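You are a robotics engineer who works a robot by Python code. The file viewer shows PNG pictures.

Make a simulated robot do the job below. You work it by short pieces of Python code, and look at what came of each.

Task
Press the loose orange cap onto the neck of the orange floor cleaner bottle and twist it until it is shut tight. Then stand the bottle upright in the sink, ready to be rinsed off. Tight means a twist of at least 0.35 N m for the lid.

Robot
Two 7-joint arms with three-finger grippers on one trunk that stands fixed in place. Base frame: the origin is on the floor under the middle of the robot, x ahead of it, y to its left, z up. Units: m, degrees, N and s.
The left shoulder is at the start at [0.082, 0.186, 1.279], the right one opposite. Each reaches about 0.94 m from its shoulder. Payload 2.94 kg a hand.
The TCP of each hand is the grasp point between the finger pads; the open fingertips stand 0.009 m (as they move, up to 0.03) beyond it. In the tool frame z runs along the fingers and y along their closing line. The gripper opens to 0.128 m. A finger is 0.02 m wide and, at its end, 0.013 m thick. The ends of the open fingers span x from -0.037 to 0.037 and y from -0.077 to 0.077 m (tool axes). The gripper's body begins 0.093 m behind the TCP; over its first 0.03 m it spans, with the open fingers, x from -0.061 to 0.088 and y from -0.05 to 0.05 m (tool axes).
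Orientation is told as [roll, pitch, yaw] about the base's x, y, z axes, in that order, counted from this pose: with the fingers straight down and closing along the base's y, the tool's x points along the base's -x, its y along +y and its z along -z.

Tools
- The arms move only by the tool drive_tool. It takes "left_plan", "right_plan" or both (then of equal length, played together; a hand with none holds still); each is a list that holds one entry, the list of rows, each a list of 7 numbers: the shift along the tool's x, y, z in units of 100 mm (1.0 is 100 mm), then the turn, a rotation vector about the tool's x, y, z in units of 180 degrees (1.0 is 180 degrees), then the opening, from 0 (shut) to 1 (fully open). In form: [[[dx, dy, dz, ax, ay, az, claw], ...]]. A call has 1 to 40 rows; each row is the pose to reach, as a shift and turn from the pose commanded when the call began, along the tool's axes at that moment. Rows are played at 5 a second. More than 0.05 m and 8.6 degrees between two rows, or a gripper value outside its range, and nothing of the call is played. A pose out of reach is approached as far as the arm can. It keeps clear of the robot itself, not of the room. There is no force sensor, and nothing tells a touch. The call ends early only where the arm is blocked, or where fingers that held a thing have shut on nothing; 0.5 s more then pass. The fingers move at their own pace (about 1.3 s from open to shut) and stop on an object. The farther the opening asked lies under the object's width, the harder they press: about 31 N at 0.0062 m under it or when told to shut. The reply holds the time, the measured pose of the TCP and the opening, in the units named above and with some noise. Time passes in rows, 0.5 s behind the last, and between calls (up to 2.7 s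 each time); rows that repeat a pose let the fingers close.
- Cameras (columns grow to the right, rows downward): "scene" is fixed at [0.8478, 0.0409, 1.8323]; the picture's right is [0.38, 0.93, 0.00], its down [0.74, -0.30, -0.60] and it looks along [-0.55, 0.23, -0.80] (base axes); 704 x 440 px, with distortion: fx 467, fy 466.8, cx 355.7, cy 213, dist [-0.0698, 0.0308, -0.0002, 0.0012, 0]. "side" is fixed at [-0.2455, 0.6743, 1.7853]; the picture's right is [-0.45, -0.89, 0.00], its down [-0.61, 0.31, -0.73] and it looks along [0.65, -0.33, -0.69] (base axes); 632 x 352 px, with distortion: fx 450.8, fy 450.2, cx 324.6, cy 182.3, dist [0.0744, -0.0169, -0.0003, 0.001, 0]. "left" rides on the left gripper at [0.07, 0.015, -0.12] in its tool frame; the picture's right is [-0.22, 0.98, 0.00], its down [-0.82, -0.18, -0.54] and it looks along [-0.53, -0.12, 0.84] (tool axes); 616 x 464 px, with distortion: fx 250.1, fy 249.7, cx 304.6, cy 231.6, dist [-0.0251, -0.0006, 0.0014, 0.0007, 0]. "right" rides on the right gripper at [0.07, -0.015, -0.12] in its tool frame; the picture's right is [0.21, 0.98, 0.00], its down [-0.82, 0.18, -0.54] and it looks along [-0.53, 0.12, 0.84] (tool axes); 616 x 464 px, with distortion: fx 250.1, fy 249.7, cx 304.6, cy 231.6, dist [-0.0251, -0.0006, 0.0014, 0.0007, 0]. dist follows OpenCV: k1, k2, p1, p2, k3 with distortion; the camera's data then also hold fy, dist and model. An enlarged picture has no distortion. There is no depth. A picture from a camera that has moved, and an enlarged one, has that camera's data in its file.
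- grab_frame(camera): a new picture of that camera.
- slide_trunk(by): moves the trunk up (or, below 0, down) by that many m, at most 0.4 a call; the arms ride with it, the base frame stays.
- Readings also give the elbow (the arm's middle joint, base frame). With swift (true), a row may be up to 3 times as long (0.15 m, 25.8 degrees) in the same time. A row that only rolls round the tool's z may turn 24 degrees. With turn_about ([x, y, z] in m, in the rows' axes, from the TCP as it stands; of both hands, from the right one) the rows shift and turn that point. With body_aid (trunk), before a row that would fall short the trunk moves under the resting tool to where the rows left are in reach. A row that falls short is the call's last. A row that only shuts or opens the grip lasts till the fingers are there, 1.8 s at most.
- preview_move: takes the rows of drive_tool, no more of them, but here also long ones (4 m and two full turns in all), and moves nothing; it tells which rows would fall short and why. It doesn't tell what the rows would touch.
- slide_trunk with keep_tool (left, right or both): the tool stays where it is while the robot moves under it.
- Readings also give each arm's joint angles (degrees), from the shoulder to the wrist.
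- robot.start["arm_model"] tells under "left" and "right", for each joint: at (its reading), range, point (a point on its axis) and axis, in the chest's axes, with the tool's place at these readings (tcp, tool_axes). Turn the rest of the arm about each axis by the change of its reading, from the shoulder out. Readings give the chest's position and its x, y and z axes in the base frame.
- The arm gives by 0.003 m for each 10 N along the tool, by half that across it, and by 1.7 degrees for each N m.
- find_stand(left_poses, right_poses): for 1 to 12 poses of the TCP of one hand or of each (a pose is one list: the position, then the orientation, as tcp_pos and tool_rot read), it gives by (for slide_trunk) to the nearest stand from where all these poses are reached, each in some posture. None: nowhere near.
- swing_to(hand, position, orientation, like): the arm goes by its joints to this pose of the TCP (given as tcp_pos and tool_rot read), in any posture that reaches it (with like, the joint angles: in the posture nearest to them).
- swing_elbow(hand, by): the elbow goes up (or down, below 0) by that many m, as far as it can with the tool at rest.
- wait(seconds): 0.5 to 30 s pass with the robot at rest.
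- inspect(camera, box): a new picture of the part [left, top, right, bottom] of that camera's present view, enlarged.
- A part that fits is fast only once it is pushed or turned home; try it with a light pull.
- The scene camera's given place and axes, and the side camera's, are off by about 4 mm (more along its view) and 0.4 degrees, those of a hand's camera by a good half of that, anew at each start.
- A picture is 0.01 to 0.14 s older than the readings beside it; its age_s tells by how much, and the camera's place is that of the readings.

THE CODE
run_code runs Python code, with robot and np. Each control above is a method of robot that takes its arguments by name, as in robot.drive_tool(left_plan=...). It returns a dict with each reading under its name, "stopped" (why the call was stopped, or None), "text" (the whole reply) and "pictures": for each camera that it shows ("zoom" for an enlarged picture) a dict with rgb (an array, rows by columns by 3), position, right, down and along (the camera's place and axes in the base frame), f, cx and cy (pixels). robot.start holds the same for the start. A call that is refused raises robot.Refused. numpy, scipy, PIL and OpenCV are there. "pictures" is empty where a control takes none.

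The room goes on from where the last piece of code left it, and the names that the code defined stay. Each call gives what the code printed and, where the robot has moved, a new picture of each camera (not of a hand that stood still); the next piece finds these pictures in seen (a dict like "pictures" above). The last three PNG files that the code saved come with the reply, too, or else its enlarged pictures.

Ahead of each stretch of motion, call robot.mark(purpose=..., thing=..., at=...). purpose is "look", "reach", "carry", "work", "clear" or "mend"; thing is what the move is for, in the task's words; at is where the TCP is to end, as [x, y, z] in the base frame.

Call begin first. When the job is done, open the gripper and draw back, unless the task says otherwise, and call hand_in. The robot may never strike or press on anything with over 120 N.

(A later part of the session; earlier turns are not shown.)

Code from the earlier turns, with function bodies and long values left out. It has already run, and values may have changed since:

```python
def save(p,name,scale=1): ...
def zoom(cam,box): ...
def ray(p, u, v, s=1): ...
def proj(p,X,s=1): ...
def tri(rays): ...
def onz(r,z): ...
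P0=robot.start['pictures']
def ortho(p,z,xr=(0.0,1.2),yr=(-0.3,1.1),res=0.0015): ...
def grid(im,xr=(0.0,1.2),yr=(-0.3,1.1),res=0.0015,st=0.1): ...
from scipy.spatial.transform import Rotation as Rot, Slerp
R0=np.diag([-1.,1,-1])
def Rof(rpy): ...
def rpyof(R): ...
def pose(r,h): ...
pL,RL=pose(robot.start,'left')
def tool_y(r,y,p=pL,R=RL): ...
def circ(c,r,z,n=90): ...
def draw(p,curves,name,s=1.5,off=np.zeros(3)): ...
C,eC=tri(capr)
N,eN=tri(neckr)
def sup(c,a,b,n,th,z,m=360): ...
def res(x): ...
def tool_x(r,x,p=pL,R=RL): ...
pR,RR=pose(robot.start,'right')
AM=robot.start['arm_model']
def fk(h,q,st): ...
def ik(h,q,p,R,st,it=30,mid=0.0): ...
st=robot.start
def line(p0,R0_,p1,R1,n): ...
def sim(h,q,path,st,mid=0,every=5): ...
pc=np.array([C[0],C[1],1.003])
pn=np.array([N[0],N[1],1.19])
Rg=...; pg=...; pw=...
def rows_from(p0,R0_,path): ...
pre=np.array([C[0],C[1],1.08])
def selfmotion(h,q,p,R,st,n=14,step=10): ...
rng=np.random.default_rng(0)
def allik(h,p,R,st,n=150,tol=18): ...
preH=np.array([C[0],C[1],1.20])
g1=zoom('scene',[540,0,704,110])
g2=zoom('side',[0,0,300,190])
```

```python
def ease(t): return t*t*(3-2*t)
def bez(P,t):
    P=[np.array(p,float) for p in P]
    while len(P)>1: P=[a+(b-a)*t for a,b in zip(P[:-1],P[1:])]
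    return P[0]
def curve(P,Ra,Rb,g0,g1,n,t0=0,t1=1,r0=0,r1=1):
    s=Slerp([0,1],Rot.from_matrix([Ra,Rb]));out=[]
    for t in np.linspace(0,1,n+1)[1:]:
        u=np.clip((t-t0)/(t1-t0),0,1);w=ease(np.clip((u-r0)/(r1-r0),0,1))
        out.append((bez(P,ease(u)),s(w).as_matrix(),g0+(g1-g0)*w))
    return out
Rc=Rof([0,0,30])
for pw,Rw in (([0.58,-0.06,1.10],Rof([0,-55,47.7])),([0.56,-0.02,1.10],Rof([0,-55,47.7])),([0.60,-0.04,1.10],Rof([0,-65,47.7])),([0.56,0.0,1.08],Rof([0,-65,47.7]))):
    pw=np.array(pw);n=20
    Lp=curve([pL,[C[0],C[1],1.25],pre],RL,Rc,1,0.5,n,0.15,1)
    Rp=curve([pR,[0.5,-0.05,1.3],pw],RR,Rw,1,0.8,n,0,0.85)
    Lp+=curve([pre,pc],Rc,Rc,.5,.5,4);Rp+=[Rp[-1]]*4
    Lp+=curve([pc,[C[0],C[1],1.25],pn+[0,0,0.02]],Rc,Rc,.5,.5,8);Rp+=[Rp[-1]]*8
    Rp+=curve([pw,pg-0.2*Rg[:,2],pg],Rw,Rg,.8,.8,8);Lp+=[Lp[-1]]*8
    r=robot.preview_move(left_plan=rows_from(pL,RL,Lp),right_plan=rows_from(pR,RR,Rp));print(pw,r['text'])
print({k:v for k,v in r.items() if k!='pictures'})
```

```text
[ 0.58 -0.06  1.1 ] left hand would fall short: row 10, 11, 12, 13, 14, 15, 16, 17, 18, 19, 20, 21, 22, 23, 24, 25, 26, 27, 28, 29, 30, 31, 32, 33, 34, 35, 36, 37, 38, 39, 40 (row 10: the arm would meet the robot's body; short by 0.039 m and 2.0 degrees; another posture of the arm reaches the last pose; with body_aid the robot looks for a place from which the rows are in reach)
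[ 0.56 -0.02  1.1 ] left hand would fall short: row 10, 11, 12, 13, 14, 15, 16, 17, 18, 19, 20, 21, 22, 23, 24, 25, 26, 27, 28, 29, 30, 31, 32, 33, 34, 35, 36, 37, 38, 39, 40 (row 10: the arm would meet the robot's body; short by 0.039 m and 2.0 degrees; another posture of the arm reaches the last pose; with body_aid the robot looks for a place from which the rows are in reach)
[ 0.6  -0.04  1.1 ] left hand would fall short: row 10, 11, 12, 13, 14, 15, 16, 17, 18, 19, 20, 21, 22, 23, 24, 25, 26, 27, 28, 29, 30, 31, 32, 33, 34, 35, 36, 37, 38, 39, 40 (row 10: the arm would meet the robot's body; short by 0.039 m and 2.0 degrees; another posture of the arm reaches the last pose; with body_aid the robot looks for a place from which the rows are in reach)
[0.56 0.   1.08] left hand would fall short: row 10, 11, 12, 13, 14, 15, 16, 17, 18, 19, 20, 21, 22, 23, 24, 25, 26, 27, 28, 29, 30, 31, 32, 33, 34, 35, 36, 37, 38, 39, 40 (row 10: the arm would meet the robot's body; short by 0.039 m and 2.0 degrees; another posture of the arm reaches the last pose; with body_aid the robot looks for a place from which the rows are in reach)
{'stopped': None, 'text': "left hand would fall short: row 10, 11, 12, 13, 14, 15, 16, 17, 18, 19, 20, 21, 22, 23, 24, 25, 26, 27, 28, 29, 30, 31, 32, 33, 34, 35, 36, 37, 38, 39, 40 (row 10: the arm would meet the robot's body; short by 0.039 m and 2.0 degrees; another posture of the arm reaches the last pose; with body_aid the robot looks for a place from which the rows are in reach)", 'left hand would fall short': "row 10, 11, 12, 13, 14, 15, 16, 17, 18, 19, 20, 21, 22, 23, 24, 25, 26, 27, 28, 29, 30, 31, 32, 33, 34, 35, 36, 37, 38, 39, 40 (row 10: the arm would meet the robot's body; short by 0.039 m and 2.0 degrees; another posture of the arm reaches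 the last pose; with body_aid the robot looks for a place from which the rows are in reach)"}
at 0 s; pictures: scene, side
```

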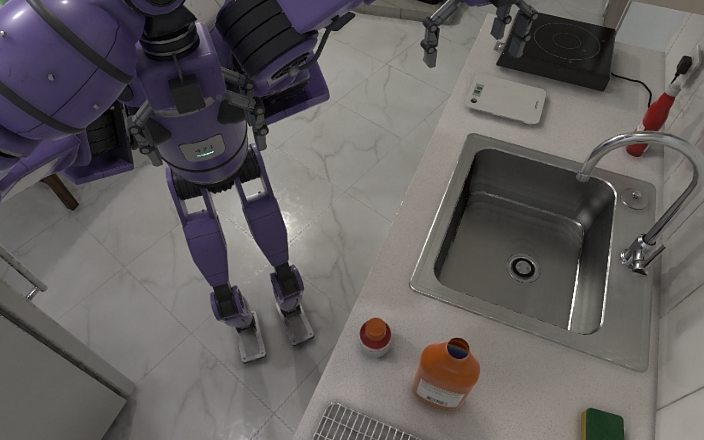

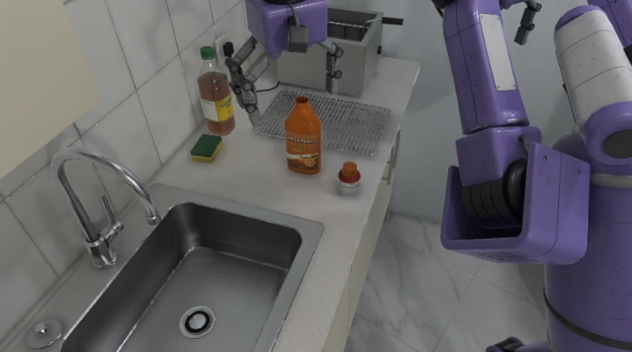

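```python
def fs(**k):
    try: print({a:np.round(b,2).tolist() for a,b in k.items()},'->',robot.find_stand(**k)['text'])
    except robot.Refused as e: print('ref',e)
fs(right_poses=[[0.666,0.279,1.18,0,0,0]])
fs(right_poses=[[0.62,0.22,1.18,0,0,0]])
fs(right_poses=[[0.53,0.207,1.0,0,0,0]])
fs(left_poses=[[0.53,0.207,1.0,0,0,-80],[0.666,0.279,1.18,0,0,-45],[0.44,0.545,1.0,0,0,0],[0.44,0.545,1.22,0,0,0]],right_poses=[[0.666,0.279,1.02,0,-65,47.7]]*4)
fs(left_poses=[[0.666,0.279,1.03,0,-50,47.7],[0.5,0.6,0.86,0,-50,47.7]])
Rl=Rof([0,-50,47.7]);pl=np.array([N[0],N[1],1.03])
print(robot.preview_move(left_plan=rows_from(pL,RL,[(pl-0.12*Rl[:,2],Rl,1),(pl,Rl,1)]))['text'])
print(robot.preview_move(right_plan=rows_from(pR,RR,[(pre,Rof([0,0,0]),1),(pc,Rof([0,0,0]),1),(pn,Rof([0,0,0]),1)]))['text'])
```

```text
{'right_poses': [[0.67, 0.28, 1.18, 0.0, 0.0, 0.0]]} -> by: None
{'right_poses': [[0.62, 0.22, 1.18, 0.0, 0.0, 0.0]]} -> by: None
{'right_poses': [[0.53, 0.21, 1.0, 0.0, 0.0, 0.0]]} -> by: -0.1
{'left_poses': [[0.53, 0.21, 1.0, 0.0, 0.0, -80.0], [0.67, 0.28, 1.18, 0.0, 0.0, -45.0], [0.44, 0.55, 1.0, 0.0, 0.0, 0.0], [0.44, 0.55, 1.22, 0.0, 0.0, 0.0]], 'right_poses': [[0.67, 0.28, 1.02, 0.0, -65.0, 47.7], [0.67, 0.28, 1.02, 0.0, -65.0, 47.7], [0.67, 0.28, 1.02, 0.0, -65.0, 47.7], [0.67, 0.28, 1.02, 0.0, -65.0, 47.7]]} -> by: 0.0
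{'left_poses': [[0.67, 0.28, 1.03, 0.0, -50.0, 47.7], [0.5, 0.6, 0.86, 0.0, -50.0, 47.7]]} -> by: 0.0
left hand would fall short: row 1, 2 (row 1: the arm would meet the other arm; short by 0.471 m and 68.0 degrees; another posture of the arm reaches the last pose; with body_aid the robot looks for a place from which the rows are in reach)
right hand would fall short: row 1, 2, 3 (row 1: the arm would meet the other arm; short by 0.376 m and 0.0 degrees; no clear posture reaches the last pose from here; it does with the tool turned by [21.0, -21.0, 0.0] degrees about the base axes; with body_aid the robot looks for a place from which the rows are in reach)
at 0 s; pictures: scene, side
```

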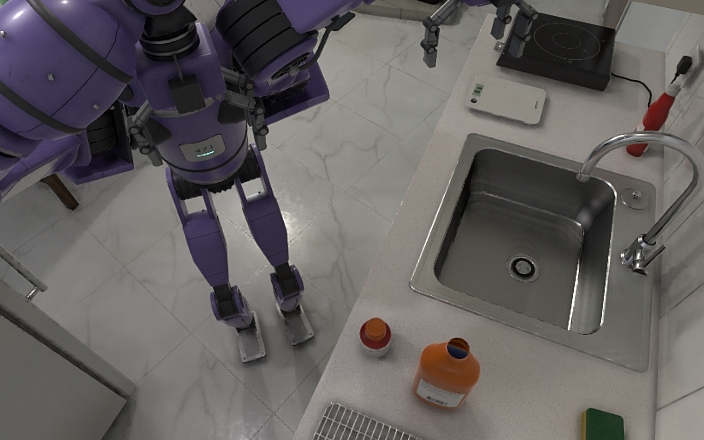

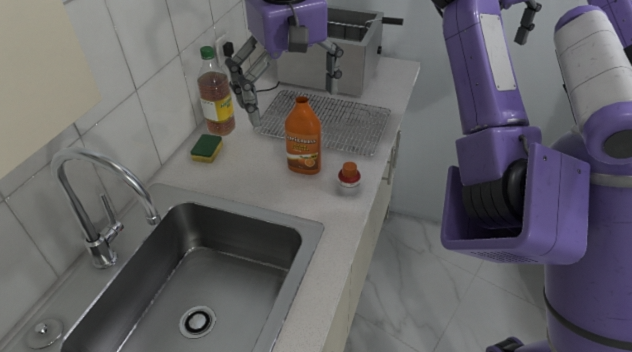

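```python
import re,time
def pv(Lp=None,Rp=None,a=None,b=None,**k):
    if Lp is not None:k['left_plan']=rows_from(*(a or (pL,RL)),Lp)
    if Rp is not None:k['right_plan']=rows_from(*(b or (pR,RR)),Rp)
    try: t=robot.preview_move(**k)['text']
    except robot.Refused as e: return 'REF '+str(e)
    return re.sub(r'row (\d+, )+\d+ ','',t)[:230]
pw=np.array([0.56,0.0,1.10]);Rw=Rg
for tilt in(35,60):
  for via in([0.62,0.5,1.25],[0.62,0.35,1.2],[0.75,0.4,1.25]):
    for az in(0,40):
        n=30;Lp=[]
        for t in np.linspace(0,1,n+1)[1:]:
            u=np.clip((t-0.1)/0.9,0,1)
            ax=np.array([np.sin(np.radians(az)),-np.cos(np.radians(az)),0])
            ctrl=2*np.array(via)-0.5*(pL+preH)
            Lp.append((bez([pL,ctrl,preH],u),Rot.from_rotvec(ax*np.radians(tilt)*np.sin(np.pi*u)).as_matrix(),1))
        Rp=curve([pR,[0.5,-0.05,1.3],pw],RR,Rw,1,0.8,n,0,0.6)
        Lp+=curve([preH,pc],Rof([0,0,0]),Rof([0,0,0]),1,1,5)
        Lp=[(p,R@R0 if i<n else R,g) for i,(p,R,g) in enumerate(Lp)]
        Rp+=[Rp[-1]]*5
        print(tilt,via,az,pv(Lp,Rp))
```

```text
35 [0.62, 0.5, 1.25] 0 left hand would fall short: (row 30: the arm would meet the robot's body; short by 0.037 m and 4.0 degrees; another posture of the arm reaches the last pose; with body_aid the robot looks for a place from which the rows are in rea
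35 [0.62, 0.5, 1.25] 40 left hand would fall short: (row 29: the arm would meet the robot's body; short by 0.009 m and 1.0 degrees; another posture of the arm reaches the last pose; with body_aid the robot looks for a place from which the rows are in rea
35 [0.62, 0.35, 1.2] 0 left hand would fall short: (row 28: the arm would meet the robot's body; short by 0.006 m and 1.0 degrees; another posture of the arm reaches the last pose; with body_aid the robot looks for a place from which the rows are in rea
35 [0.62, 0.35, 1.2] 40 left hand would fall short: (row 25: the arm would meet the robot's body; short by 0.013 m and 3.0 degrees; another posture of the arm reaches the last pose; with body_aid the robot looks for a place from which the rows are in rea
35 [0.75, 0.4, 1.25] 0 left hand would fall short: (row 30: the arm would meet the robot's body; short by 0.043 m and 4.0 degrees; another posture of the arm reaches the last pose; with body_aid the robot looks for a place from which the rows are in rea
35 [0.75, 0.4, 1.25] 40 left hand would fall short: (row 30: the arm would meet the robot's body; short by 0.041 m and 4.0 degrees; another posture of the arm reaches the last pose; with body_aid the robot looks for a place from which the rows are in rea
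60 [0.62, 0.5, 1.25] 0 left hand would fall short: (row 28: the arm would meet the robot's body; short by 0.021 m and 4.0 degrees; another posture of the arm reaches the last pose; with body_aid the robot looks for a place from which the rows are in rea
60 [0.62, 0.5, 1.25] 40 left hand would fall short: (row 28: the arm would meet the robot's body; short by 0.031 m and 6.0 degrees; another posture of the arm reaches the last pose; with body_aid the robot looks for a place from which the rows are in rea
60 [0.62, 0.35, 1.2] 0 left hand would fall short: (row 26: the arm would meet the robot's body; short by 0.015 m and 6.0 degrees; another posture of the arm reaches the last pose; with body_aid the robot looks for a place from which the rows are in rea
60 [0.62, 0.35, 1.2] 40 left hand would fall short: (row 7: the arm would meet the robot's body; short by 0.009 m and 2.0 degrees; another posture of the arm reaches the last pose; with body_aid the robot looks for a place from which the rows are in reac
60 [0.75, 0.4, 1.25] 0 left hand would fall short: (row 29: the arm would meet the robot's body; short by 0.028 m and 5.0 degrees; another posture of the arm reaches the last pose; with body_aid the robot looks for a place from which the rows are in rea
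60 [0.75, 0.4, 1.25] 40 left hand would fall short: (row 19: the arm would meet the robot's body; short by 0.011 m and 1.0 degrees; another posture of the arm reaches the last pose; with body_aid the robot looks for a place from which the rows are in rea
at 0 s; pictures: scene, side
```

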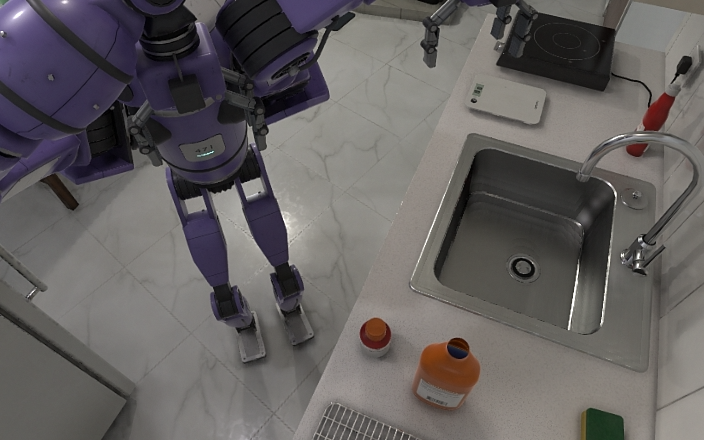

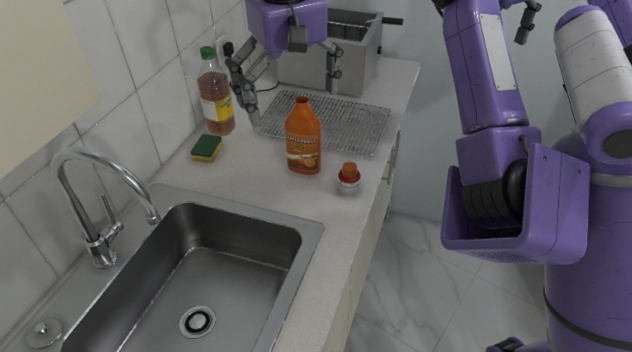

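```python
from scipy.optimize import minimize
q0=np.array(st['left_joint angles'])
qT,_=ik('left',[115,80,-70,108,-75,97,153],np.array([C[0],C[1],1.15]),Rof([0,0,-80]),st,50);print(qT)
def jl(qa,qb,n=8): return [fk('left',qa+(qb-qa)*t,st) for t in np.linspace(0,1,n+1)]
def cost(qm):
    F=jl(q0,qm,6)+jl(qm,qT,4)[1:]
    P=np.array([f[0] for f in F]);W=np.array([f[2][5] for f in F])
    c=np.linalg.norm(np.diff(P,axis=0),axis=1).sum()+np.linalg.norm(np.diff(W,axis=0),axis=1).sum()
    c+=0.05*sum(Rot.from_matrix(a[1].T@b[1]).magnitude() for a,b in zip(F[:-1],F[1:]))
    c+=50*np.sum(np.clip(1.24-P[:7,2],0,1)**2)+0.002*max(0,qm[2]+5)**2
    return c
bnd=[(-60,165),(15,140),(-140,140),(10,135),(-160,160),(-112,112),(-165,165)]
o=minimize(lambda x:cost(x*50),np.array([75,40,-10,110,-15,110,120])/50,bounds=np.array(bnd)/50,method='L-BFGS-B',options=dict(maxiter=60));qm=o.x*50;print(np.round(qm,1),o.fun)
for P,Q,pts,_ in jl(q0,qm)+jl(qm,qT): print('  ',np.round(P,3),np.round(rpyof(Q)),'wr',np.round(pts[5],3),'el',np.round(pts[3],3))
```

```text
[112.0383  80.3295 -71.2763 108.7317 -74.4458  94.6951 155.0186]
[ 67.5  63.8  -3.8 111.7  -0.3 112.   69.7] 1.7153209573589738
   [0.316 0.447 1.399] [-0.  0.  0.] wr [0.317 0.447 1.637] el [0.347 0.13  1.524]
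   [0.247 0.468 1.394] [ 4. 12. 15.] wr [0.297 0.463 1.626] el [0.388 0.173 1.479]
   [0.188 0.461 1.408] [13. 21. 33.] wr [0.286 0.458 1.625] el [0.416 0.218 1.427]
   [0.152 0.429 1.433] [26. 25. 53.] wr [0.291 0.437 1.626] el [0.43  0.264 1.372]
   [0.144 0.381 1.457] [41. 24. 73.] wr [0.314 0.405 1.621] el [0.429 0.309 1.319]
   [0.163 0.326 1.466] [54. 16. 91.] wr [0.354 0.367 1.6  ] el [0.415 0.352 1.269]
   [0.2   0.274 1.45 ] [ 63.   4. 104.] wr [0.405 0.332 1.557] el [0.389 0.394 1.225]
   [0.243 0.233 1.407] [ 70. -11. 113.] wr [0.455 0.305 1.487] el [0.354 0.432 1.191]
   [0.275 0.21  1.339] [ 75. -28. 118.] wr [0.492 0.292 1.392] el [0.311 0.467 1.167]
   [0.275 0.21  1.339] [ 75. -28. 118.] wr [0.492 0.292 1.392] el [0.311 0.467 1.167]
   [0.296 0.17  1.316] [ 62. -43. 134.] wr [0.5   0.263 1.397] el [0.322 0.464 1.192]
   [0.321 0.14  1.288] [ 40. -52. 161.] wr [0.506 0.239 1.399] el [0.33  0.462 1.218]
   [0.349 0.122 1.256] [  14.  -51. -167.] wr [0.511 0.22  1.4  ] el [0.334 0.461 1.243]
   [0.381 0.116 1.225] [  -4.  -43. -141.] wr [0.515 0.206 1.399] el [0.335 0.46  1.267]
   [0.416 0.122 1.196] [ -11.  -31. -122.] wr [0.519 0.198 1.397] el [0.334 0.459 1.291]
   [0.454 0.14  1.173] [ -12.  -18. -108.] wr [0.523 0.196 1.394] el [0.329 0.46  1.313]
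   [0.493 0.169 1.157] [ -8.  -8. -94.] wr [0.527 0.199 1.391] el [0.322 0.461 1.333]
   [0.53  0.207 1.15 ] [ -0.  -0. -80.] wr [0.53  0.207 1.388] el [0.313 0.464 1.352]
at 0 s; pictures: none, as the robot has not moved
```

```python
def segd(P,a,b):
    t=np.clip((P-a)@(b-a)/np.dot(b-a,b-a),0,1);return np.linalg.norm(P-(a+t[:,None]*(b-a)),axis=1)
def costb(qm,qT):
    A=jl(q0,qm,6);B=jl(qm,qT,6);F=A+B[1:]
    P=np.array([f[0] for f in F]);W=np.array([f[2][5] for f in F]);E=np.array([f[2][3] for f in F])
    c=np.linalg.norm(np.diff(P,axis=0),axis=1).sum()+0.5*np.linalg.norm(np.diff(W,axis=0),axis=1).sum()
    c+=0.05*sum(Rot.from_matrix(a[1].T@b[1]).magnitude() for a,b in zip(F[:-1],F[1:]))
    c+=100*np.sum(np.clip(1.27-P[:9,2],0,1)**2)+100*np.sum(np.clip(P[:,1]-0.53,0,1)**2)
    dE=np.hypot(np.clip(E[:,2]-0.91,0,1),np.clip((0.64-E[:,0]-E[:,1])/1.414,0,1))
    c+=200*np.sum(np.clip(0.16-dE,0,1)**2)
    c+=100*np.sum(np.clip(segd(P[:7],P[0],P[6])-0.16,0,1)**2)+100*np.sum(np.clip(segd(P[6:],P[6],P[-1])-0.16,0,1)**2)
    return c
bnd=[(-60,165),(15,140),(-140,140),(10,135),(-160,160),(-112,112),(-165,165)]
for seedT in([100,75,-55,108,100,-105,160],):
  qTb,_=ik('left',seedT,preH,Rof([0,0,100]),st,50);print(np.round(qTb))
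  for x0 in([60,25,20,110,20,0,120],[70,50,-10,100,60,-50,120],[90,20,50,100,40,40,100],[120,20,30,50,80,0,120]):
    o=minimize(lambda x:costb(x*50,qTb),np.array(x0)/50,bounds=np.array(bnd)/50,method='L-BFGS-B',options=dict(maxiter=50));qm=o.x*50;print(np.round(qm,1),o.fun)
    for P,Q,pts,_ in jl(q0,qm,5)+jl(qm,qTb,5): print('  ',np.round(P,3),np.round(Q[:,2],2),'wr',np.round(pts[5],3),'el',np.round(pts[3],3))
```

```text
[ 104.   76.  -52.  105.  104. -108.  157.]
[ 77.7  15.   17.8  71.4 -15.9  66.3 119.6] 2.5552941997557594
   [0.316 0.447 1.399] [-0. -0. -1.] wr [0.317 0.447 1.637] el [0.347 0.13  1.524]
   [0.268 0.481 1.449] [-0.48  0.3  -0.82] wr [0.382 0.409 1.646] el [0.404 0.138 1.446]
   [0.272 0.459 1.537] [-0.84  0.43 -0.35] wr [0.471 0.358 1.62 ] el [0.44  0.15  1.355]
   [0.353 0.383 1.606] [-0.9   0.34  0.26] wr [0.568 0.303 1.544] el [0.452 0.167 1.257]
   [0.495 0.271 1.594] [-0.65  0.08  0.76] wr [0.649 0.253 1.414] el [0.438 0.185 1.159]
   [0.646 0.152 1.465] [-0.18 -0.26  0.95] wr [0.689 0.213 1.239] el [0.398 0.204 1.067]
   [0.646 0.152 1.465] [-0.18 -0.26  0.95] wr [0.689 0.213 1.239] el [0.398 0.204 1.067]
   [0.699 0.155 1.578] [ 0.16 -0.21  0.96] wr [0.661 0.206 1.349] el [0.418 0.26  1.12 ]
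   [0.755 0.09  1.589] [ 0.56 -0.41  0.71] wr [0.621 0.188 1.419] el [0.422 0.313 1.177]
   [0.77  0.029 1.473] [ 0.78 -0.62  0.09] wr [0.584 0.176 1.451] el [0.408 0.365 1.233]
   [0.695 0.07  1.297] [ 0.59 -0.47 -0.66] wr [0.554 0.18  1.453] el [0.377 0.413 1.284]
   [0.53  0.207 1.2  ] [-0. -0. -1.] wr [0.53  0.207 1.438] el [0.331 0.456 1.326]
[  2.2  80.    6.2 134.8  47.6 112.   45.2] 2.045268830981144
   [0.316 0.447 1.399] [-0. -0. -1.] wr [0.317 0.447 1.637] el [0.347 0.13  1.524]
   [0.216 0.494 1.337] [-0.36  0.02 -0.93] wr [0.303 0.489 1.559] el [0.434 0.239 1.374]
   [0.134 0.48  1.355] [-0.71  0.07 -0.7 ] wr [0.304 0.463 1.522] el [0.412 0.354 1.222]
   [0.123 0.428 1.396] [-0.96  0.09 -0.26] wr [0.352 0.406 1.457] el [0.307 0.455 1.126]
   [0.166 0.372 1.401] [-0.94  0.05  0.35] wr [0.389 0.361 1.318] el [0.173 0.524 1.116]
   [0.214 0.333 1.352] [-0.5  -0.06  0.86] wr [0.333 0.348 1.146] el [0.07  0.558 1.177]
   [0.214 0.333 1.352] [-0.5  -0.06  0.86] wr [0.333 0.348 1.146] el [0.07  0.558 1.177]
   [0.403 0.226 1.384] [ 0.04 -0.43  0.9 ] wr [0.393 0.329 1.17 ] el [0.136 0.548 1.164]
   [0.57  0.139 1.335] [ 0.51 -0.69  0.51] wr [0.448 0.303 1.212] el [0.203 0.531 1.174]
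   [0.646 0.092 1.238] [ 0.64 -0.75 -0.15] wr [0.493 0.271 1.272] el [0.263 0.509 1.206]
   [0.619 0.116 1.169] [ 0.41 -0.51 -0.76] wr [0.522 0.238 1.349] el [0.308 0.483 1.259]
   [0.53  0.207 1.2  ] [-0. -0. -1.] wr [0.53  0.207 1.438] el [0.331 0.456 1.326]
[ 77.7  15.   17.8  71.4 -15.9  66.3 120.2] 2.555293164444315
   [0.316 0.447 1.399] [-0. -0. -1.] wr [0.317 0.447 1.637] el [0.347 0.13  1.524]
   [0.268 0.481 1.449] [-0.48  0.3  -0.82] wr [0.382 0.409 1.646] el [0.404 0.138 1.446]
   [0.272 0.459 1.537] [-0.84  0.43 -0.35] wr [0.471 0.358 1.62 ] el [0.44  0.15  1.355]
   [0.353 0.383 1.606] [-0.9   0.34  0.26] wr [0.568 0.303 1.544] el [0.452 0.167 1.257]
   [0.495 0.271 1.594] [-0.65  0.08  0.76] wr [0.649 0.253 1.414] el [0.438 0.185 1.159]
   [0.646 0.152 1.465] [-0.18 -0.26  0.95] wr [0.689 0.213 1.239] el [0.398 0.204 1.067]
   [0.646 0.152 1.465] [-0.18 -0.26  0.95] wr [0.689 0.213 1.239] el [0.398 0.204 1.067]
   [0.699 0.155 1.578] [ 0.16 -0.21  0.96] wr [0.661 0.206 1.349] el [0.418 0.26  1.12 ]
   [0.755 0.09  1.589] [ 0.56 -0.41  0.71] wr [0.621 0.188 1.419] el [0.422 0.313 1.177]
   [0.77  0.029 1.473] [ 0.78 -0.62  0.09] wr [0.584 0.176 1.451] el [0.408 0.365 1.233]
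   [0.695 0.07  1.297] [ 0.59 -0.47 -0.66] wr [0.554 0.18  1.453] el [0.377 0.413 1.284]
   [0.53  0.207 1.2  ] [-0. -0. -1.] wr [0.53  0.207 1.438] el [0.331 0.456 1.326]
[105.5  15.   32.9  44.4 -13.4  79.6 116.2] 2.5655866068588846
   [0.316 0.447 1.399] [-0. -0. -1.] wr [0.317 0.447 1.637] el [0.347 0.13  1.524]
   [0.294 0.48  1.467] [-0.4   0.31 -0.86] wr [0.388 0.406 1.673] el [0.385 0.132 1.476]
   [0.31 0.47 1.56] [-0.72  0.5  -0.48] wr [0.481 0.351 1.674] el [0.416 0.136 1.421]
   [0.38  0.414 1.642] [-0.85  0.53  0.05] wr [0.582 0.289 1.629] el [0.438 0.142 1.362]
   [0.503 0.319 1.672] [-0.73  0.37  0.58] wr [0.677 0.231 1.535] el [0.449 0.149 1.3  ]
   [0.651 0.204 1.613] [-0.4   0.07  0.91] wr [0.746 0.187 1.396] el [0.451 0.158 1.235]
   [0.651 0.204 1.613] [-0.4   0.07  0.91] wr [0.746 0.187 1.396] el [0.451 0.158 1.235]
   [0.676 0.261 1.735] [-0.05  0.09  0.99] wr [0.688 0.239 1.498] el [0.452 0.223 1.257]
   [0.719 0.202 1.771] [ 0.4  -0.16  0.9 ] wr [0.624 0.24  1.556] el [0.44  0.287 1.277]
   [0.759 0.09  1.649] [ 0.76 -0.53  0.37] wr [0.577 0.216 1.561] el [0.415 0.349 1.296]
   [0.711 0.075 1.392] [ 0.68 -0.52 -0.52] wr [0.55  0.198 1.516] el [0.379 0.405 1.312]
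   [0.53  0.207 1.2  ] [-0. -0. -1.] wr [0.53  0.207 1.438] el [0.331 0.456 1.326]
at 0 s; pictures: none, as the robot has not moved
```

```python
def tiltR(tilt,az,yaw=0):
    ax=np.array([np.sin(np.radians(az)),-np.cos(np.radians(az)),0])
    return Rot.from_rotvec(ax*np.radians(tilt)).as_matrix()@Rof([0,0,yaw])
def loop(via,tilt,az0,daz,yaw,n=34,end=preH):
    out=[];ctrl=2*np.array(via)-0.5*(pL+end)
    for u in np.linspace(0,1,n+1)[1:]:
        out.append((bez([pL,ctrl,end],u),tiltR(tilt*np.sin(np.pi*u),az0+daz*(1-2*u),yaw*u),1))
    return out
t0=time.time()
for tilt in(95,120):
  for via in([0.55,0.42,1.2],[0.65,0.42,1.25]):
    for az0,daz in((25,60),(25,100)):
        Lp=loop(via,tilt,az0,daz,40)
        Rp=curve([pR,[0.5,-0.05,1.3],pw],RR,Rw,1,0.8,34,0,0.4)
        Lp+=[(pc,Lp[-1][1],1)];Rp+=[Rp[-1]]
        print(tilt,via,az0,daz,pv(Lp,Rp),round(time.time()-t0))
```

```text
95 [0.55, 0.42, 1.2] 25 60 left hand would fall short: (row 1: the arm would meet the other arm; short by 0.026 m and 8.0 degrees; another posture of the arm reaches the last pose; with body_aid the robot looks for a place from which the rows are in reach) 2
95 [0.55, 0.42, 1.2] 25 100 left hand would fall short: (row 1: the arm would meet the other arm; short by 0.026 m and 8.0 degrees; another posture of the arm reaches the last pose; with body_aid the robot looks for a place from which the rows are in reach) 4
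95 [0.65, 0.42, 1.25] 25 60 left hand would fall short: (row 1: the arm would meet the other arm; short by 0.033 m and 8.0 degrees; another posture of the arm reaches the last pose; with body_aid the robot looks for a place from which the rows are in reach) 5
95 [0.65, 0.42, 1.25] 25 100 left hand would fall short: (row 1: the arm would meet the other arm; short by 0.033 m and 8.0 degrees; another posture of the arm reaches the last pose; with body_aid the robot looks for a place from which the rows are in reach) 8
120 [0.55, 0.42, 1.2] 25 60 left hand would fall short: (row 1: the arm would meet the other arm; short by 0.026 m and 11.0 degrees; another posture of the arm reaches the last pose; with body_aid the robot looks for a place from which the rows are in reach) 10
120 [0.55, 0.42, 1.2] 25 100 left hand would fall short: (row 1: the arm would meet the other arm; short by 0.026 m and 11.0 degrees; another posture of the arm reaches the last pose; with body_aid the robot looks for a place from which the rows are in reach) 12
120 [0.65, 0.42, 1.25] 25 60 left hand would fall short: (row 1: the arm would meet the other arm; short by 0.033 m and 11.0 degrees; another posture of the arm reaches the last pose; with body_aid the robot looks for a place from which the rows are in reach) 14
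120 [0.65, 0.42, 1.25] 25 100 left hand would fall short: (row 1: the arm would meet the other arm; short by 0.033 m and 11.0 degrees; another posture of the arm reaches the last pose; with body_aid the robot looks for a place from which the rows are in reach) 17
at 0 s; pictures: scene, side
```

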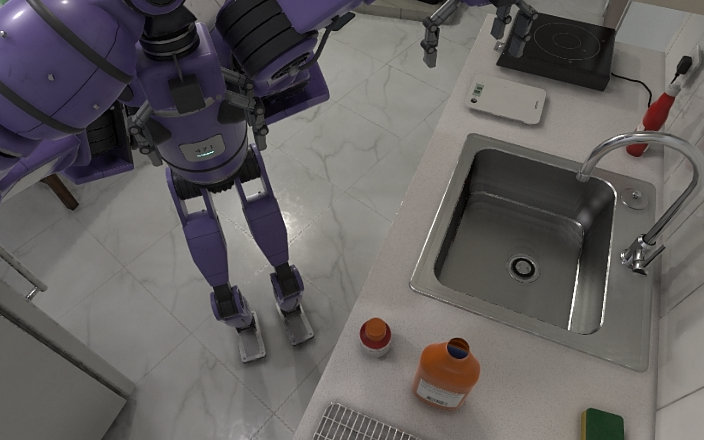

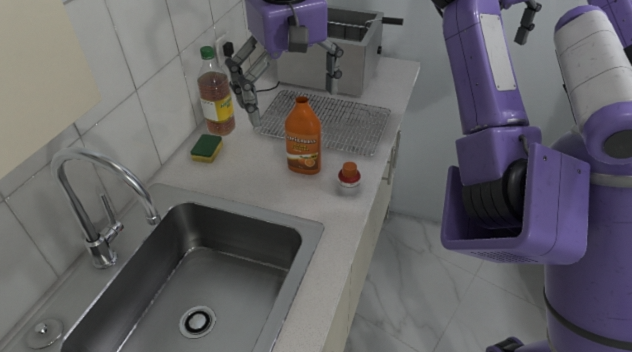

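```python
h1=zoom('scene',[0,150,330,440]);save(h1,'h1.png',1.5)
h2=zoom('right',[0,0,330,330]);save(h2,'h2.png',1.5)
h3=zoom('left',[0,20,240,260]);save(h3,'h3.png',1.5)
print(onz(ray(P0['scene'],135,392),0),onz(ray(P0['right'],107,74),0),onz(ray(P0['right'],220,200),0),onz(ray(P0['left'],92,174),0))
print(tri([ray(P0['scene'],127,400),ray(P0['right'],107,74),ray(P0['left'],104,91)]))
```

```text
[ 0.0591 -0.5626  0.    ] [ 0.4748 -0.9942  0.    ] [ 1.0807 -0.3876  0.    ] [ 0.4699 -0.9844  0.    ]
(array([ 0.28  , -0.3785,  0.6176]), [array([ 50.4,  -8.9, -18. ]), array([  94.6, -133.8,  102.7]), array([-144.9,  142.7,  -84.6])])
at 0 s; pictures: h1.png, h2.png, h3.png
```

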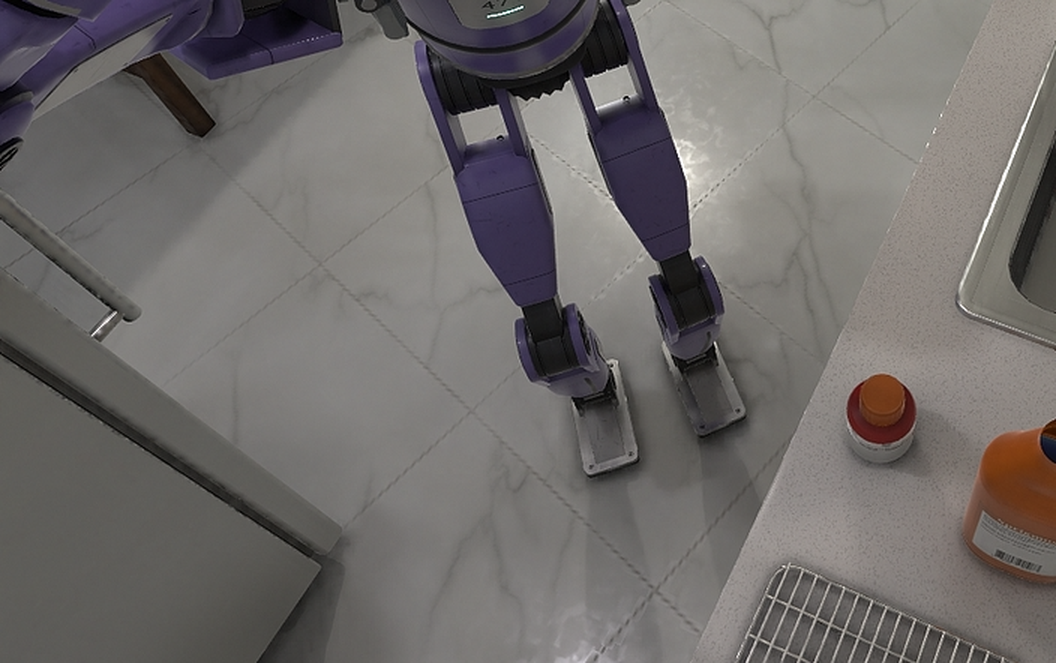

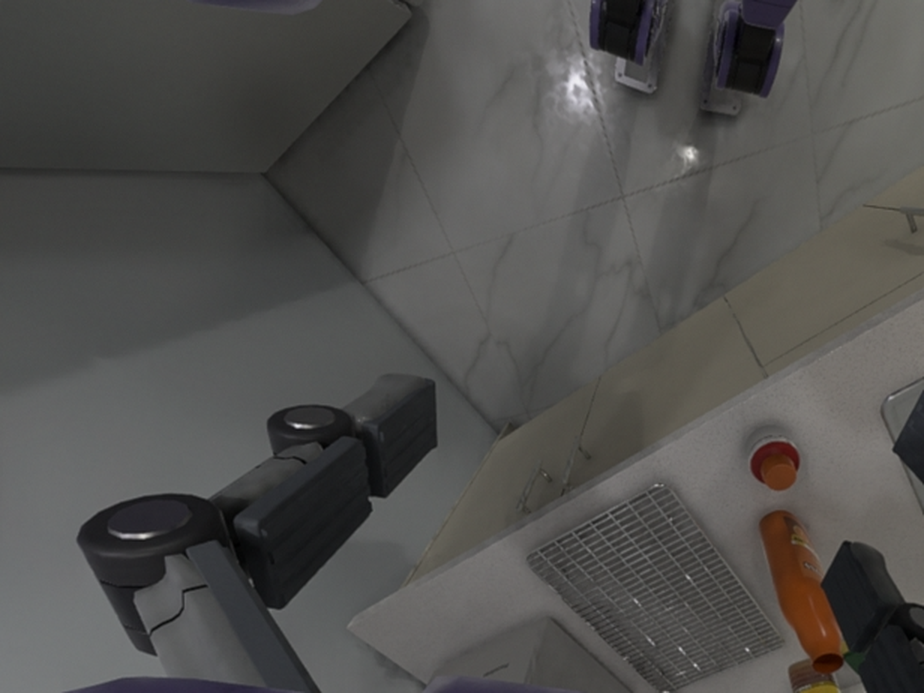

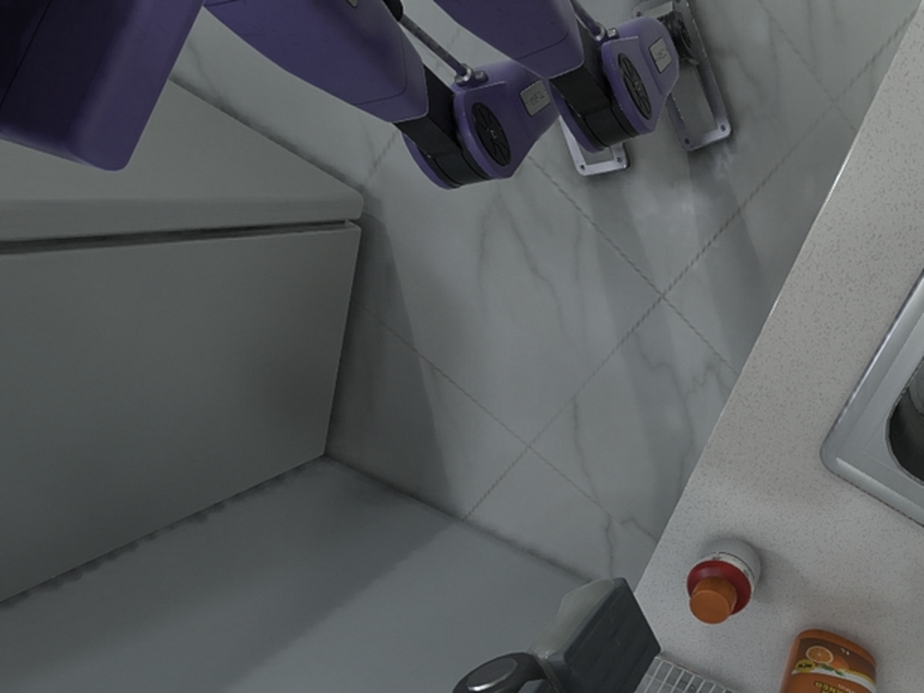

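```python
ua=np.array([np.cos(np.radians(47.7)),np.sin(np.radians(47.7)),0]);ul=np.array([-ua[1],ua[0],0]);uz=np.array([0,0,1.])
pg=np.array([N[0],N[1],1.02])-0.012*ua
pw=np.array([0.545,0.015,1.09])
def steps(p0,R0_,path):
    P=[(p0,R0_)]+[(w[0],w[1]) for w in path]
    return max(np.linalg.norm(b[0]-a[0]) for a,b in zip(P[:-1],P[1:])),max(np.degrees(Rot.from_matrix(a[1].T@b[1]).magnitude()) for a,b in zip(P[:-1],P[1:]))
Rp1=curve([pR,[0.5,-0.03,1.3],pw],RR,Rg,1,0.82,16)
print(steps(pR,RR,Rp1))
Rp2=curve([pw,pg-0.22*Rg[:,2],pg-0.15*Rg[:,2],pg],Rg,Rg,.82,.82,12)
print(pv(None,Rp1+Rp2))
sim('right',st['right_joint angles'],Rp1+Rp2,st,0,2);
```

```text
(np.float64(0.03322273113240981), np.float64(7.376922088446945))
every row is in reach
1 [0.351 0.015 1.367] [134.  49. -46. 108. -53. 115. -78.] elb [ 0.395 -0.281  1.444] 0.0
3 [0.385 0.006 1.348] [129.  52. -44. 113. -62. 113. -86.] elb [ 0.399 -0.305  1.42 ] 0.0
5 [ 0.428 -0.002  1.314] [121.  56. -41. 120. -75. 107. -98.] elb [ 0.399 -0.342  1.381] 0.0
7 [ 0.47  -0.006  1.266] [ 109.   62.  -39.  129.  -90.   95. -109.] elb [ 0.389 -0.387  1.326] 0.0
9 [ 0.505 -0.004  1.209] [  94.   66.  -39.  136. -108.   80. -119.] elb [ 0.365 -0.428  1.264] 0.0
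11 [0.528 0.003 1.152] [  79.   67.  -41.  138. -126.   64. -127.] elb [ 0.335 -0.454  1.206] 0.0
13 [0.541 0.011 1.108] [  69.   66.  -44.  136. -140.   51. -133.] elb [ 0.312 -0.463  1.161] 0.0
15 [0.545 0.015 1.09 ] [  65.   65.  -45.  135. -145.   46. -135.] elb [ 0.303 -0.464  1.144] 0.0
17 [0.541 0.038 1.094] [  67.   61.  -46.  135. -146.   50. -134.] elb [ 0.32  -0.444  1.132] 0.0
19 [0.541 0.088 1.098] [  72.   51.  -48.  132. -150.   57. -132.] elb [ 0.354 -0.395  1.112] 0.0
21 [0.56  0.145 1.087] [  75.   42.  -52.  125. -154.   59. -132.] elb [ 0.381 -0.337  1.096] 0.0
23 [0.597 0.201 1.062] [  78.   33.  -55.  112. -157.   55. -134.] elb [ 0.396 -0.282  1.085] 0.0
25 [0.639 0.249 1.034] [  81.   26.  -57.   97. -158.   48. -136.] elb [ 0.405 -0.232  1.082] 0.0
27 [0.658 0.27  1.02 ] [  82.   22.  -58.   89. -158.   44. -137.] elb [ 0.407 -0.208  1.083] 0.0
at 0 s; pictures: scene, side
```

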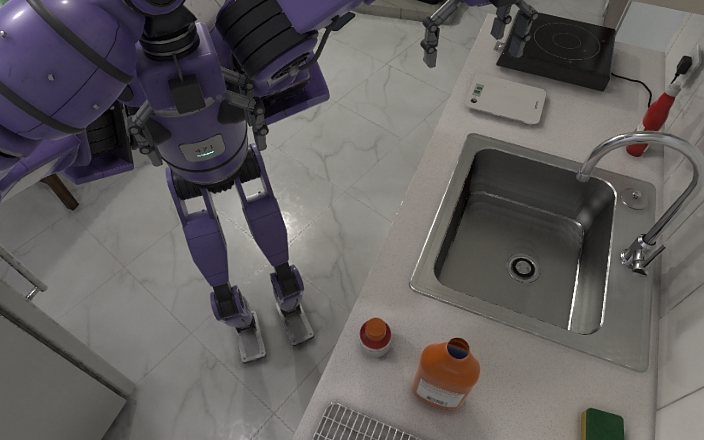

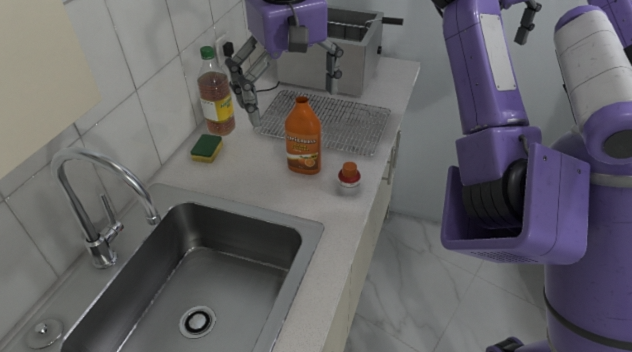

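```python
cmd={'left':[pL.copy(),Rof([0,0,0]),1.0],'right':[pR.copy(),Rof([0,0,0]),1.0]}
LOG=[]
def drive(Lp=None,Rp=None,quiet=False,**k):
    global last
    if Lp is not None:k['left_plan']=rows_from(cmd['left'][0],cmd['left'][1],Lp)
    if Rp is not None:k['right_plan']=rows_from(cmd['right'][0],cmd['right'][1],Rp)
    r=robot.drive_tool(**k);last=r;LOG.append({a:b for a,b in r.items() if a!='pictures'})
    if Lp is not None:cmd['left']=list(Lp[-1])
    if Rp is not None:cmd['right']=list(Rp[-1])
    if not quiet: print(r['text'])
    if r['stopped']:print('STOPPED',r['stopped'])
    for h in('left','right'):
        p,R=pose(r,h);print(h,'err mm',np.round((p-cmd[h][0])*1000,1),'deg',np.round(np.degrees(Rot.from_matrix(R@cmd[h][1].T).as_rotvec()),2),'open',r[h+'_opening'])
    return r
robot.mark(purpose='reach',thing='orange floor cleaner bottle',at=pw.tolist())
r=drive(None,Rp1)
```

```text
clock: 3.7
left_tcp_pos: [0.3168, 0.4468, 1.3995]
left_tool_rot: [0.0, -0.1, 0.0]
left_opening: 0.1283
left_joint angles: [155.5, 19.3, 79.0, 99.1, 43.6, 105.9, 80.6]
left_elbow: [0.3455, 0.1282, 1.5239]
right_tcp_pos: [0.5438, 0.0156, 1.0887]
right_tool_rot: [0.1, -64.9, 47.6]
right_opening: 0.1069
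right_joint angles: [80.7, 72.4, -63.5, 135.5, -153.7, 39.1, -117.7]
right_elbow: [0.3213, -0.4693, 1.2152]
right joints allow a turn about the tool's z of: [330.0, -40.0]
trunk travel left (down, up): [-0.46, 0.087]
chest position: [0.041, -0.0008, 1.2526]
chest axes: [[0.9183, 0.0, -0.3959], [0.0, 1.0, 0.0], [0.3959, 0.0, 0.9183]]
left err mm [-0.1  0.   0. ] deg [ 0.  -0.1  0. ] open 0.1283
right err mm [-1.2  0.6 -1.3] deg [-0.05  0.1  -0.01] open 0.1069
at 4 s; pictures: scene, right, side
```

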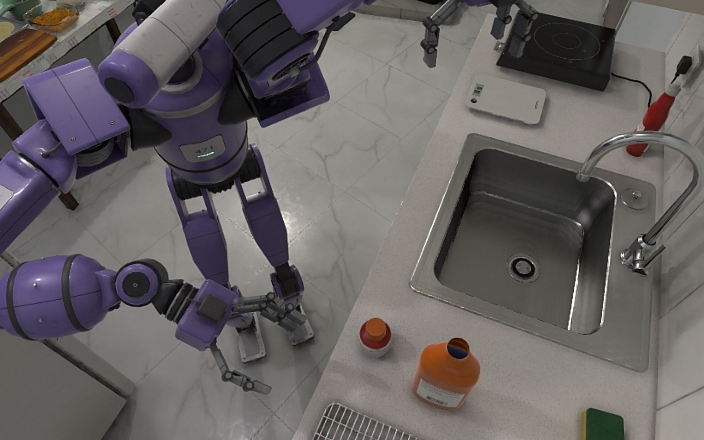

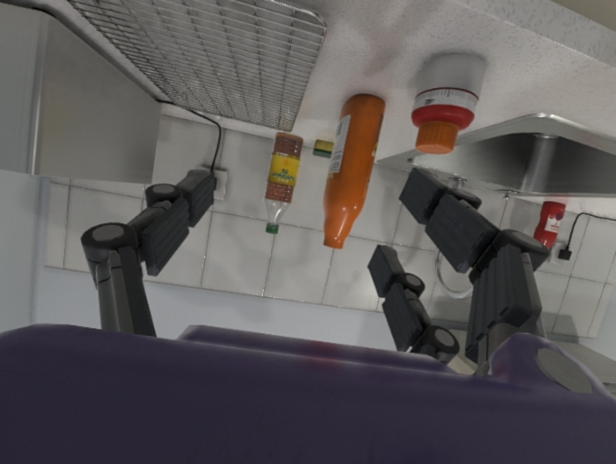

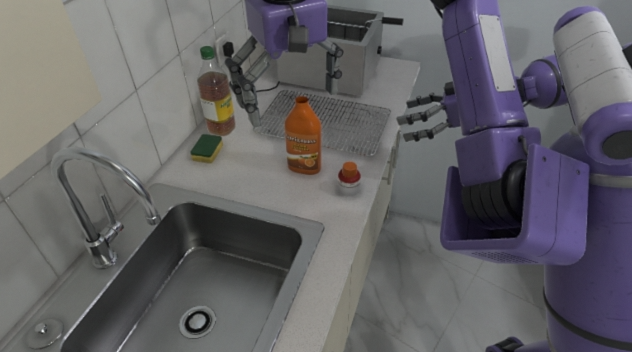

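```python
st=last
t0=time.time()
for tilt in(95,120):
  for via in([0.55,0.42,1.2],[0.65,0.42,1.25]):
    for az0,daz in((25,60),(25,100),(10,30)):
        Lp=loop(via,tilt,az0,daz,40)
        Lp+=[(pc,Lp[-1][1],1)]
        print(tilt,via,az0,daz,pv(Lp)[:130],round(time.time()-t0))
qmA=np.array([67.5,63.8,-3.8,111.7,-0.3,112,100]);qTA,_=ik('left',[115,80,-70,108,-75,97,153],preH,Rof([0,0,-80]),st,50)
q0=np.array(st['left_joint angles'])
Lp=[(f[0],Rot.from_matrix(f[1]).as_matrix(),1) for f in jl(q0,qmA,18)[1:]+jl(qmA,qTA,16)[1:]]
print(pv(Lp+[(pc,Lp[-1][1],1)]))
```

```text
95 [0.55, 0.42, 1.2] 25 60 left hand would fall short: (row 4: the arm would meet the robot's body; short by 0.01 m and 4.0 degrees; another posture of the a 1
95 [0.55, 0.42, 1.2] 25 100 left hand would fall short: (row 4: the arm would meet the robot's body; short by 0.004 m and 2.0 degrees; another posture of the  3
95 [0.55, 0.42, 1.2] 10 30 left hand would fall short: (row 9: joint 1, 4 at its end (1 is at the shoulder); short by 0.015 m and 6.0 degrees; another postur 4
95 [0.65, 0.42, 1.25] 25 60 left hand would fall short: (row 5: the arm would meet the robot's body; short by 0.026 m and 8.0 degrees; another posture of the  5
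95 [0.65, 0.42, 1.25] 25 100 left hand would fall short: (row 5: the arm would meet the robot's body; short by 0.013 m and 4.0 degrees; another posture of the  8
95 [0.65, 0.42, 1.25] 10 30 left hand would fall short: (row 14: joint 3, 5 at its end (1 is at the shoulder); short by 0.009 m and 2.0 degrees; another postu 9
120 [0.55, 0.42, 1.2] 25 60 left hand would fall short: (row 3: the arm would meet the robot's body; short by 0.004 m and 2.0 degrees; another posture of the  12
120 [0.55, 0.42, 1.2] 25 100 left hand would fall short: (row 4: the arm would meet the robot's body; short by 0.023 m and 12.0 degrees; another posture of the 14
120 [0.55, 0.42, 1.2] 10 30 left hand would fall short: (row 6: joint 1, 4 at its end (1 is at the shoulder); short by 0.006 m and 3.0 degrees; another postur 15
120 [0.65, 0.42, 1.25] 25 60 left hand would fall short: (row 4: the arm would meet the robot's body; short by 0.029 m and 10.0 degrees; another posture of the 18
120 [0.65, 0.42, 1.25] 25 100 left hand would fall short: (row 4: the arm would meet the robot's body; short by 0.019 m and 8.0 degrees; another posture of the  20
120 [0.65, 0.42, 1.25] 10 30 left hand would fall short: (row 9: joint 5 at its end (1 is at the shoulder); short by 0.004 m and 2.0 degrees; another posture o 22
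left hand would fall short: (row 12: the arm would meet the robot's body; short by 0.021 m and 8.0 degrees; another posture of the arm reaches the last pose; with body_aid the robot looks for a place from which the rows are in rea
at 4 s; pictures: scene, side
```

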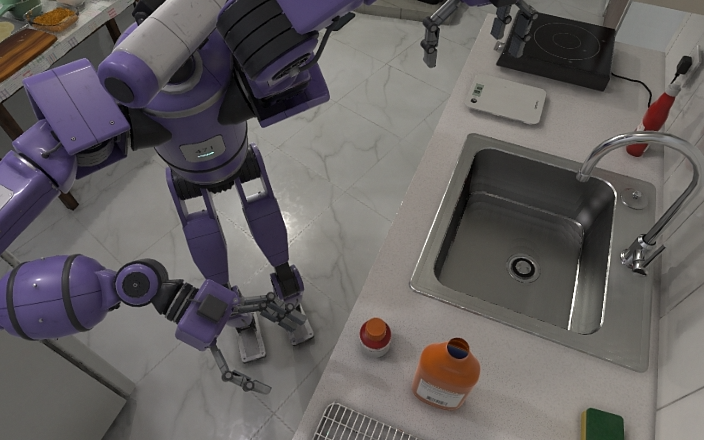

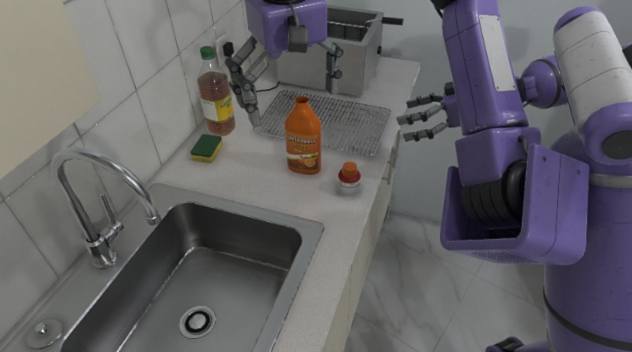

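```python
GP=np.array([[0,0,0],[0,-0.08,0.01],[0.037,0.08,0.01],[-0.037,0.08,0.01],[0,-0.087,-0.06],[0.037,0.087,-0.06],[-0.037,0.087,-0.06],[0.088,0.015,-0.11],[0.06,0.05,-0.1],[-0.06,0.05,-0.1],[0.06,-0.05,-0.1],[-0.06,-0.05,-0.1]])
def clear(f):
    G=f[0]+GP@f[1].T
    return min(np.linalg.norm(G-f[2][1],axis=1).min()-0.16,segd(G,f[2][1],f[2][3]).min()-0.08,segd(G,np.array([0.04,0,1.25]),np.array([0.17,0,1.56])).min()-0.08)
def costa(qm,qT):
    A=jl(q0,qm,7);B=jl(qm,qT,5);F=A+B[1:]
    P=np.array([f[0] for f in F]);W=np.array([f[2][5] for f in F])
    c=np.linalg.norm(np.diff(P,axis=0),axis=1).sum()+0.2*np.linalg.norm(np.diff(W,axis=0),axis=1).sum()
    c+=0.04*sum(Rot.from_matrix(a[1].T@b[1]).magnitude() for a,b in zip(F[:-1],F[1:]))
    c+=100*np.sum(np.clip(1.36-W[:,2],0,1)**2)+200*sum(max(0,0.07-clear(f))**2 for f in F)
    c+=100*np.sum(np.clip(segd(P[:8],P[0],P[7])-0.15,0,1)**2)+100*np.sum(np.clip(segd(P[7:],P[7],P[-1])-0.15,0,1)**2)
    c+=100*np.sum(np.clip(min(P[0,2],P[7,2])-0.02-P[:8,2],0,1)**2)
    return c
qTA,_=ik('left',[108,80,-60,108,-75,100,153],preH,Rof([0,0,-80]),st,50);print(qTA)
bnd=[(-60,165),(15,140),(-140,140),(10,135),(-160,160),(-108,108),(80,155)]
o=minimize(lambda x:costa(x*50,qTA),np.array([80,55,-5,85,0,105,110])/50,bounds=np.array(bnd)/50,method='L-BFGS-B',options=dict(maxiter=60));qm=o.x*50;print(np.round(qm,1),o.fun)
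for f in jl(q0,qm)+jl(qm,qTA): print('  ',np.round(f[0],3),np.round(f[1][:,2],2),'wr',np.round(f[2][5],3),'el',np.round(f[2][3],3),round(clear(f),3))
Pm,Qm,_,_=fk('left',qm,st);fs(left_poses=[[*map(float,Pm),*map(float,rpyof(Qm))]])
```

```text
[110.346   78.5132 -60.4023 105.2839 -73.1697 104.1893 155.5984]
[ 48.3  56.9  33.5 103.2 -14.8 108.   84. ] 1.1482950980078357
   [0.317 0.446 1.4  ] [-0.  0. -1.] wr [0.317 0.446 1.638] el [0.347 0.129 1.523] 0.138
   [0.262 0.468 1.374] [-0.3  -0.01 -0.95] wr [0.334 0.471 1.601] el [0.399 0.171 1.461] 0.13
   [0.211 0.47  1.374] [-0.56 -0.08 -0.82] wr [0.345 0.489 1.57 ] el [0.431 0.216 1.391] 0.112
   [0.177 0.453 1.392] [-0.75 -0.2  -0.64] wr [0.354 0.5   1.544] el [0.442 0.264 1.319] 0.094
   [0.168 0.422 1.417] [-0.83 -0.34 -0.43] wr [0.367 0.504 1.519] el [0.433 0.312 1.249] 0.08
   [0.186 0.383 1.434] [-0.83 -0.5  -0.24] wr [0.383 0.503 1.492] el [0.405 0.359 1.187] 0.072
   [0.225 0.344 1.432] [-0.75 -0.65 -0.11] wr [0.404 0.499 1.458] el [0.361 0.404 1.138] 0.069
   [0.275 0.31  1.402] [-0.63 -0.78 -0.06] wr [0.425 0.495 1.415] el [0.306 0.443 1.103] 0.071
   [0.321 0.289 1.342] [-0.51 -0.86 -0.07] wr [0.441 0.493 1.36 ] el [0.246 0.478 1.085] 0.079
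   [0.321 0.289 1.342] [-0.51 -0.86 -0.07] wr [0.441 0.493 1.36 ] el [0.246 0.478 1.085] 0.079
   [0.354 0.236 1.333] [-0.51 -0.83 -0.23] wr [0.475 0.434 1.387] el [0.277 0.474 1.116] 0.086
   [0.381 0.192 1.317] [-0.49 -0.78 -0.39] wr [0.497 0.378 1.409] el [0.301 0.469 1.15 ] 0.095
   [0.405 0.158 1.295] [-0.44 -0.71 -0.55] wr [0.511 0.326 1.426] el [0.32  0.465 1.185] 0.105
   [0.429 0.138 1.27 ] [-0.38 -0.6  -0.7 ] wr [0.519 0.282 1.436] el [0.332 0.461 1.22 ] 0.119
   [0.454 0.134 1.245] [-0.29 -0.48 -0.83] wr [0.523 0.248 1.442] el [0.337 0.458 1.255] 0.136
   [0.48  0.145 1.223] [-0.19 -0.33 -0.92] wr [0.526 0.223 1.443] el [0.337 0.456 1.288] 0.154
   [0.506 0.17  1.208] [-0.09 -0.17 -0.98] wr [0.528 0.21  1.442] el [0.332 0.456 1.319] 0.16
   [0.53  0.207 1.2  ] [ 0.  0. -1.] wr [0.53  0.207 1.438] el [0.322 0.457 1.347] 0.165
{'left_poses': [[0.32, 0.29, 1.34, 85.39, -23.64, 151.31]]} -> by: 0.0
at 4 s; pictures: scene, side
```

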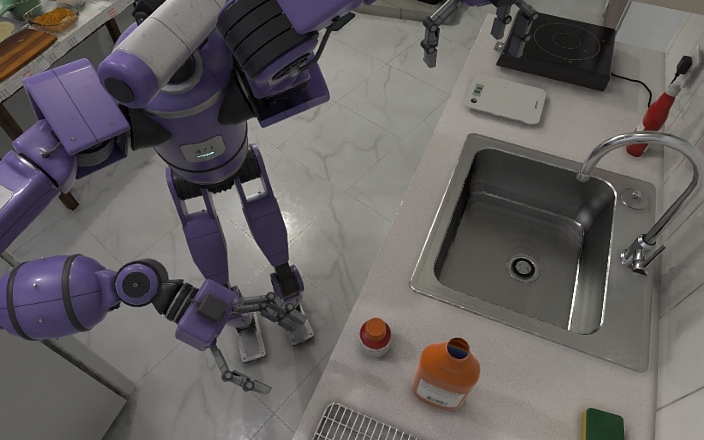

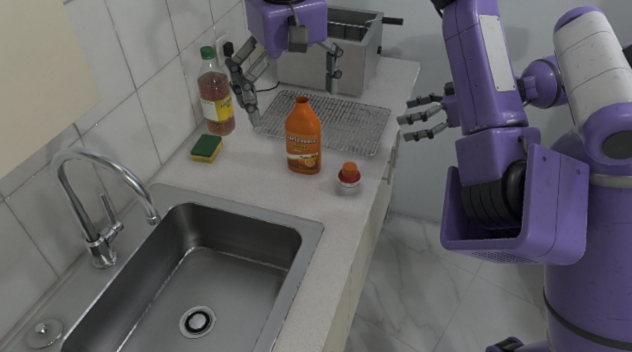

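```python
robot.mark(purpose='reach',thing='orange cap',at=[float(C[0]),float(C[1]),1.003])
qm[6]=95;Pm,Qm,_,_=fk('left',qm,st)
try:
    r=robot.swing_to(hand='left',position=Pm.tolist(),orientation=rpyof(Qm).tolist(),like=qm.tolist());last=r;print(r['text'])
    cmd['left']=[Pm.copy(),Rof(rpyof(Qm)),1.0]
except robot.Refused as e: print('refused',e)
```

```text
refused it found no way there; nothing moved
at 4 s; pictures: scene, side
```

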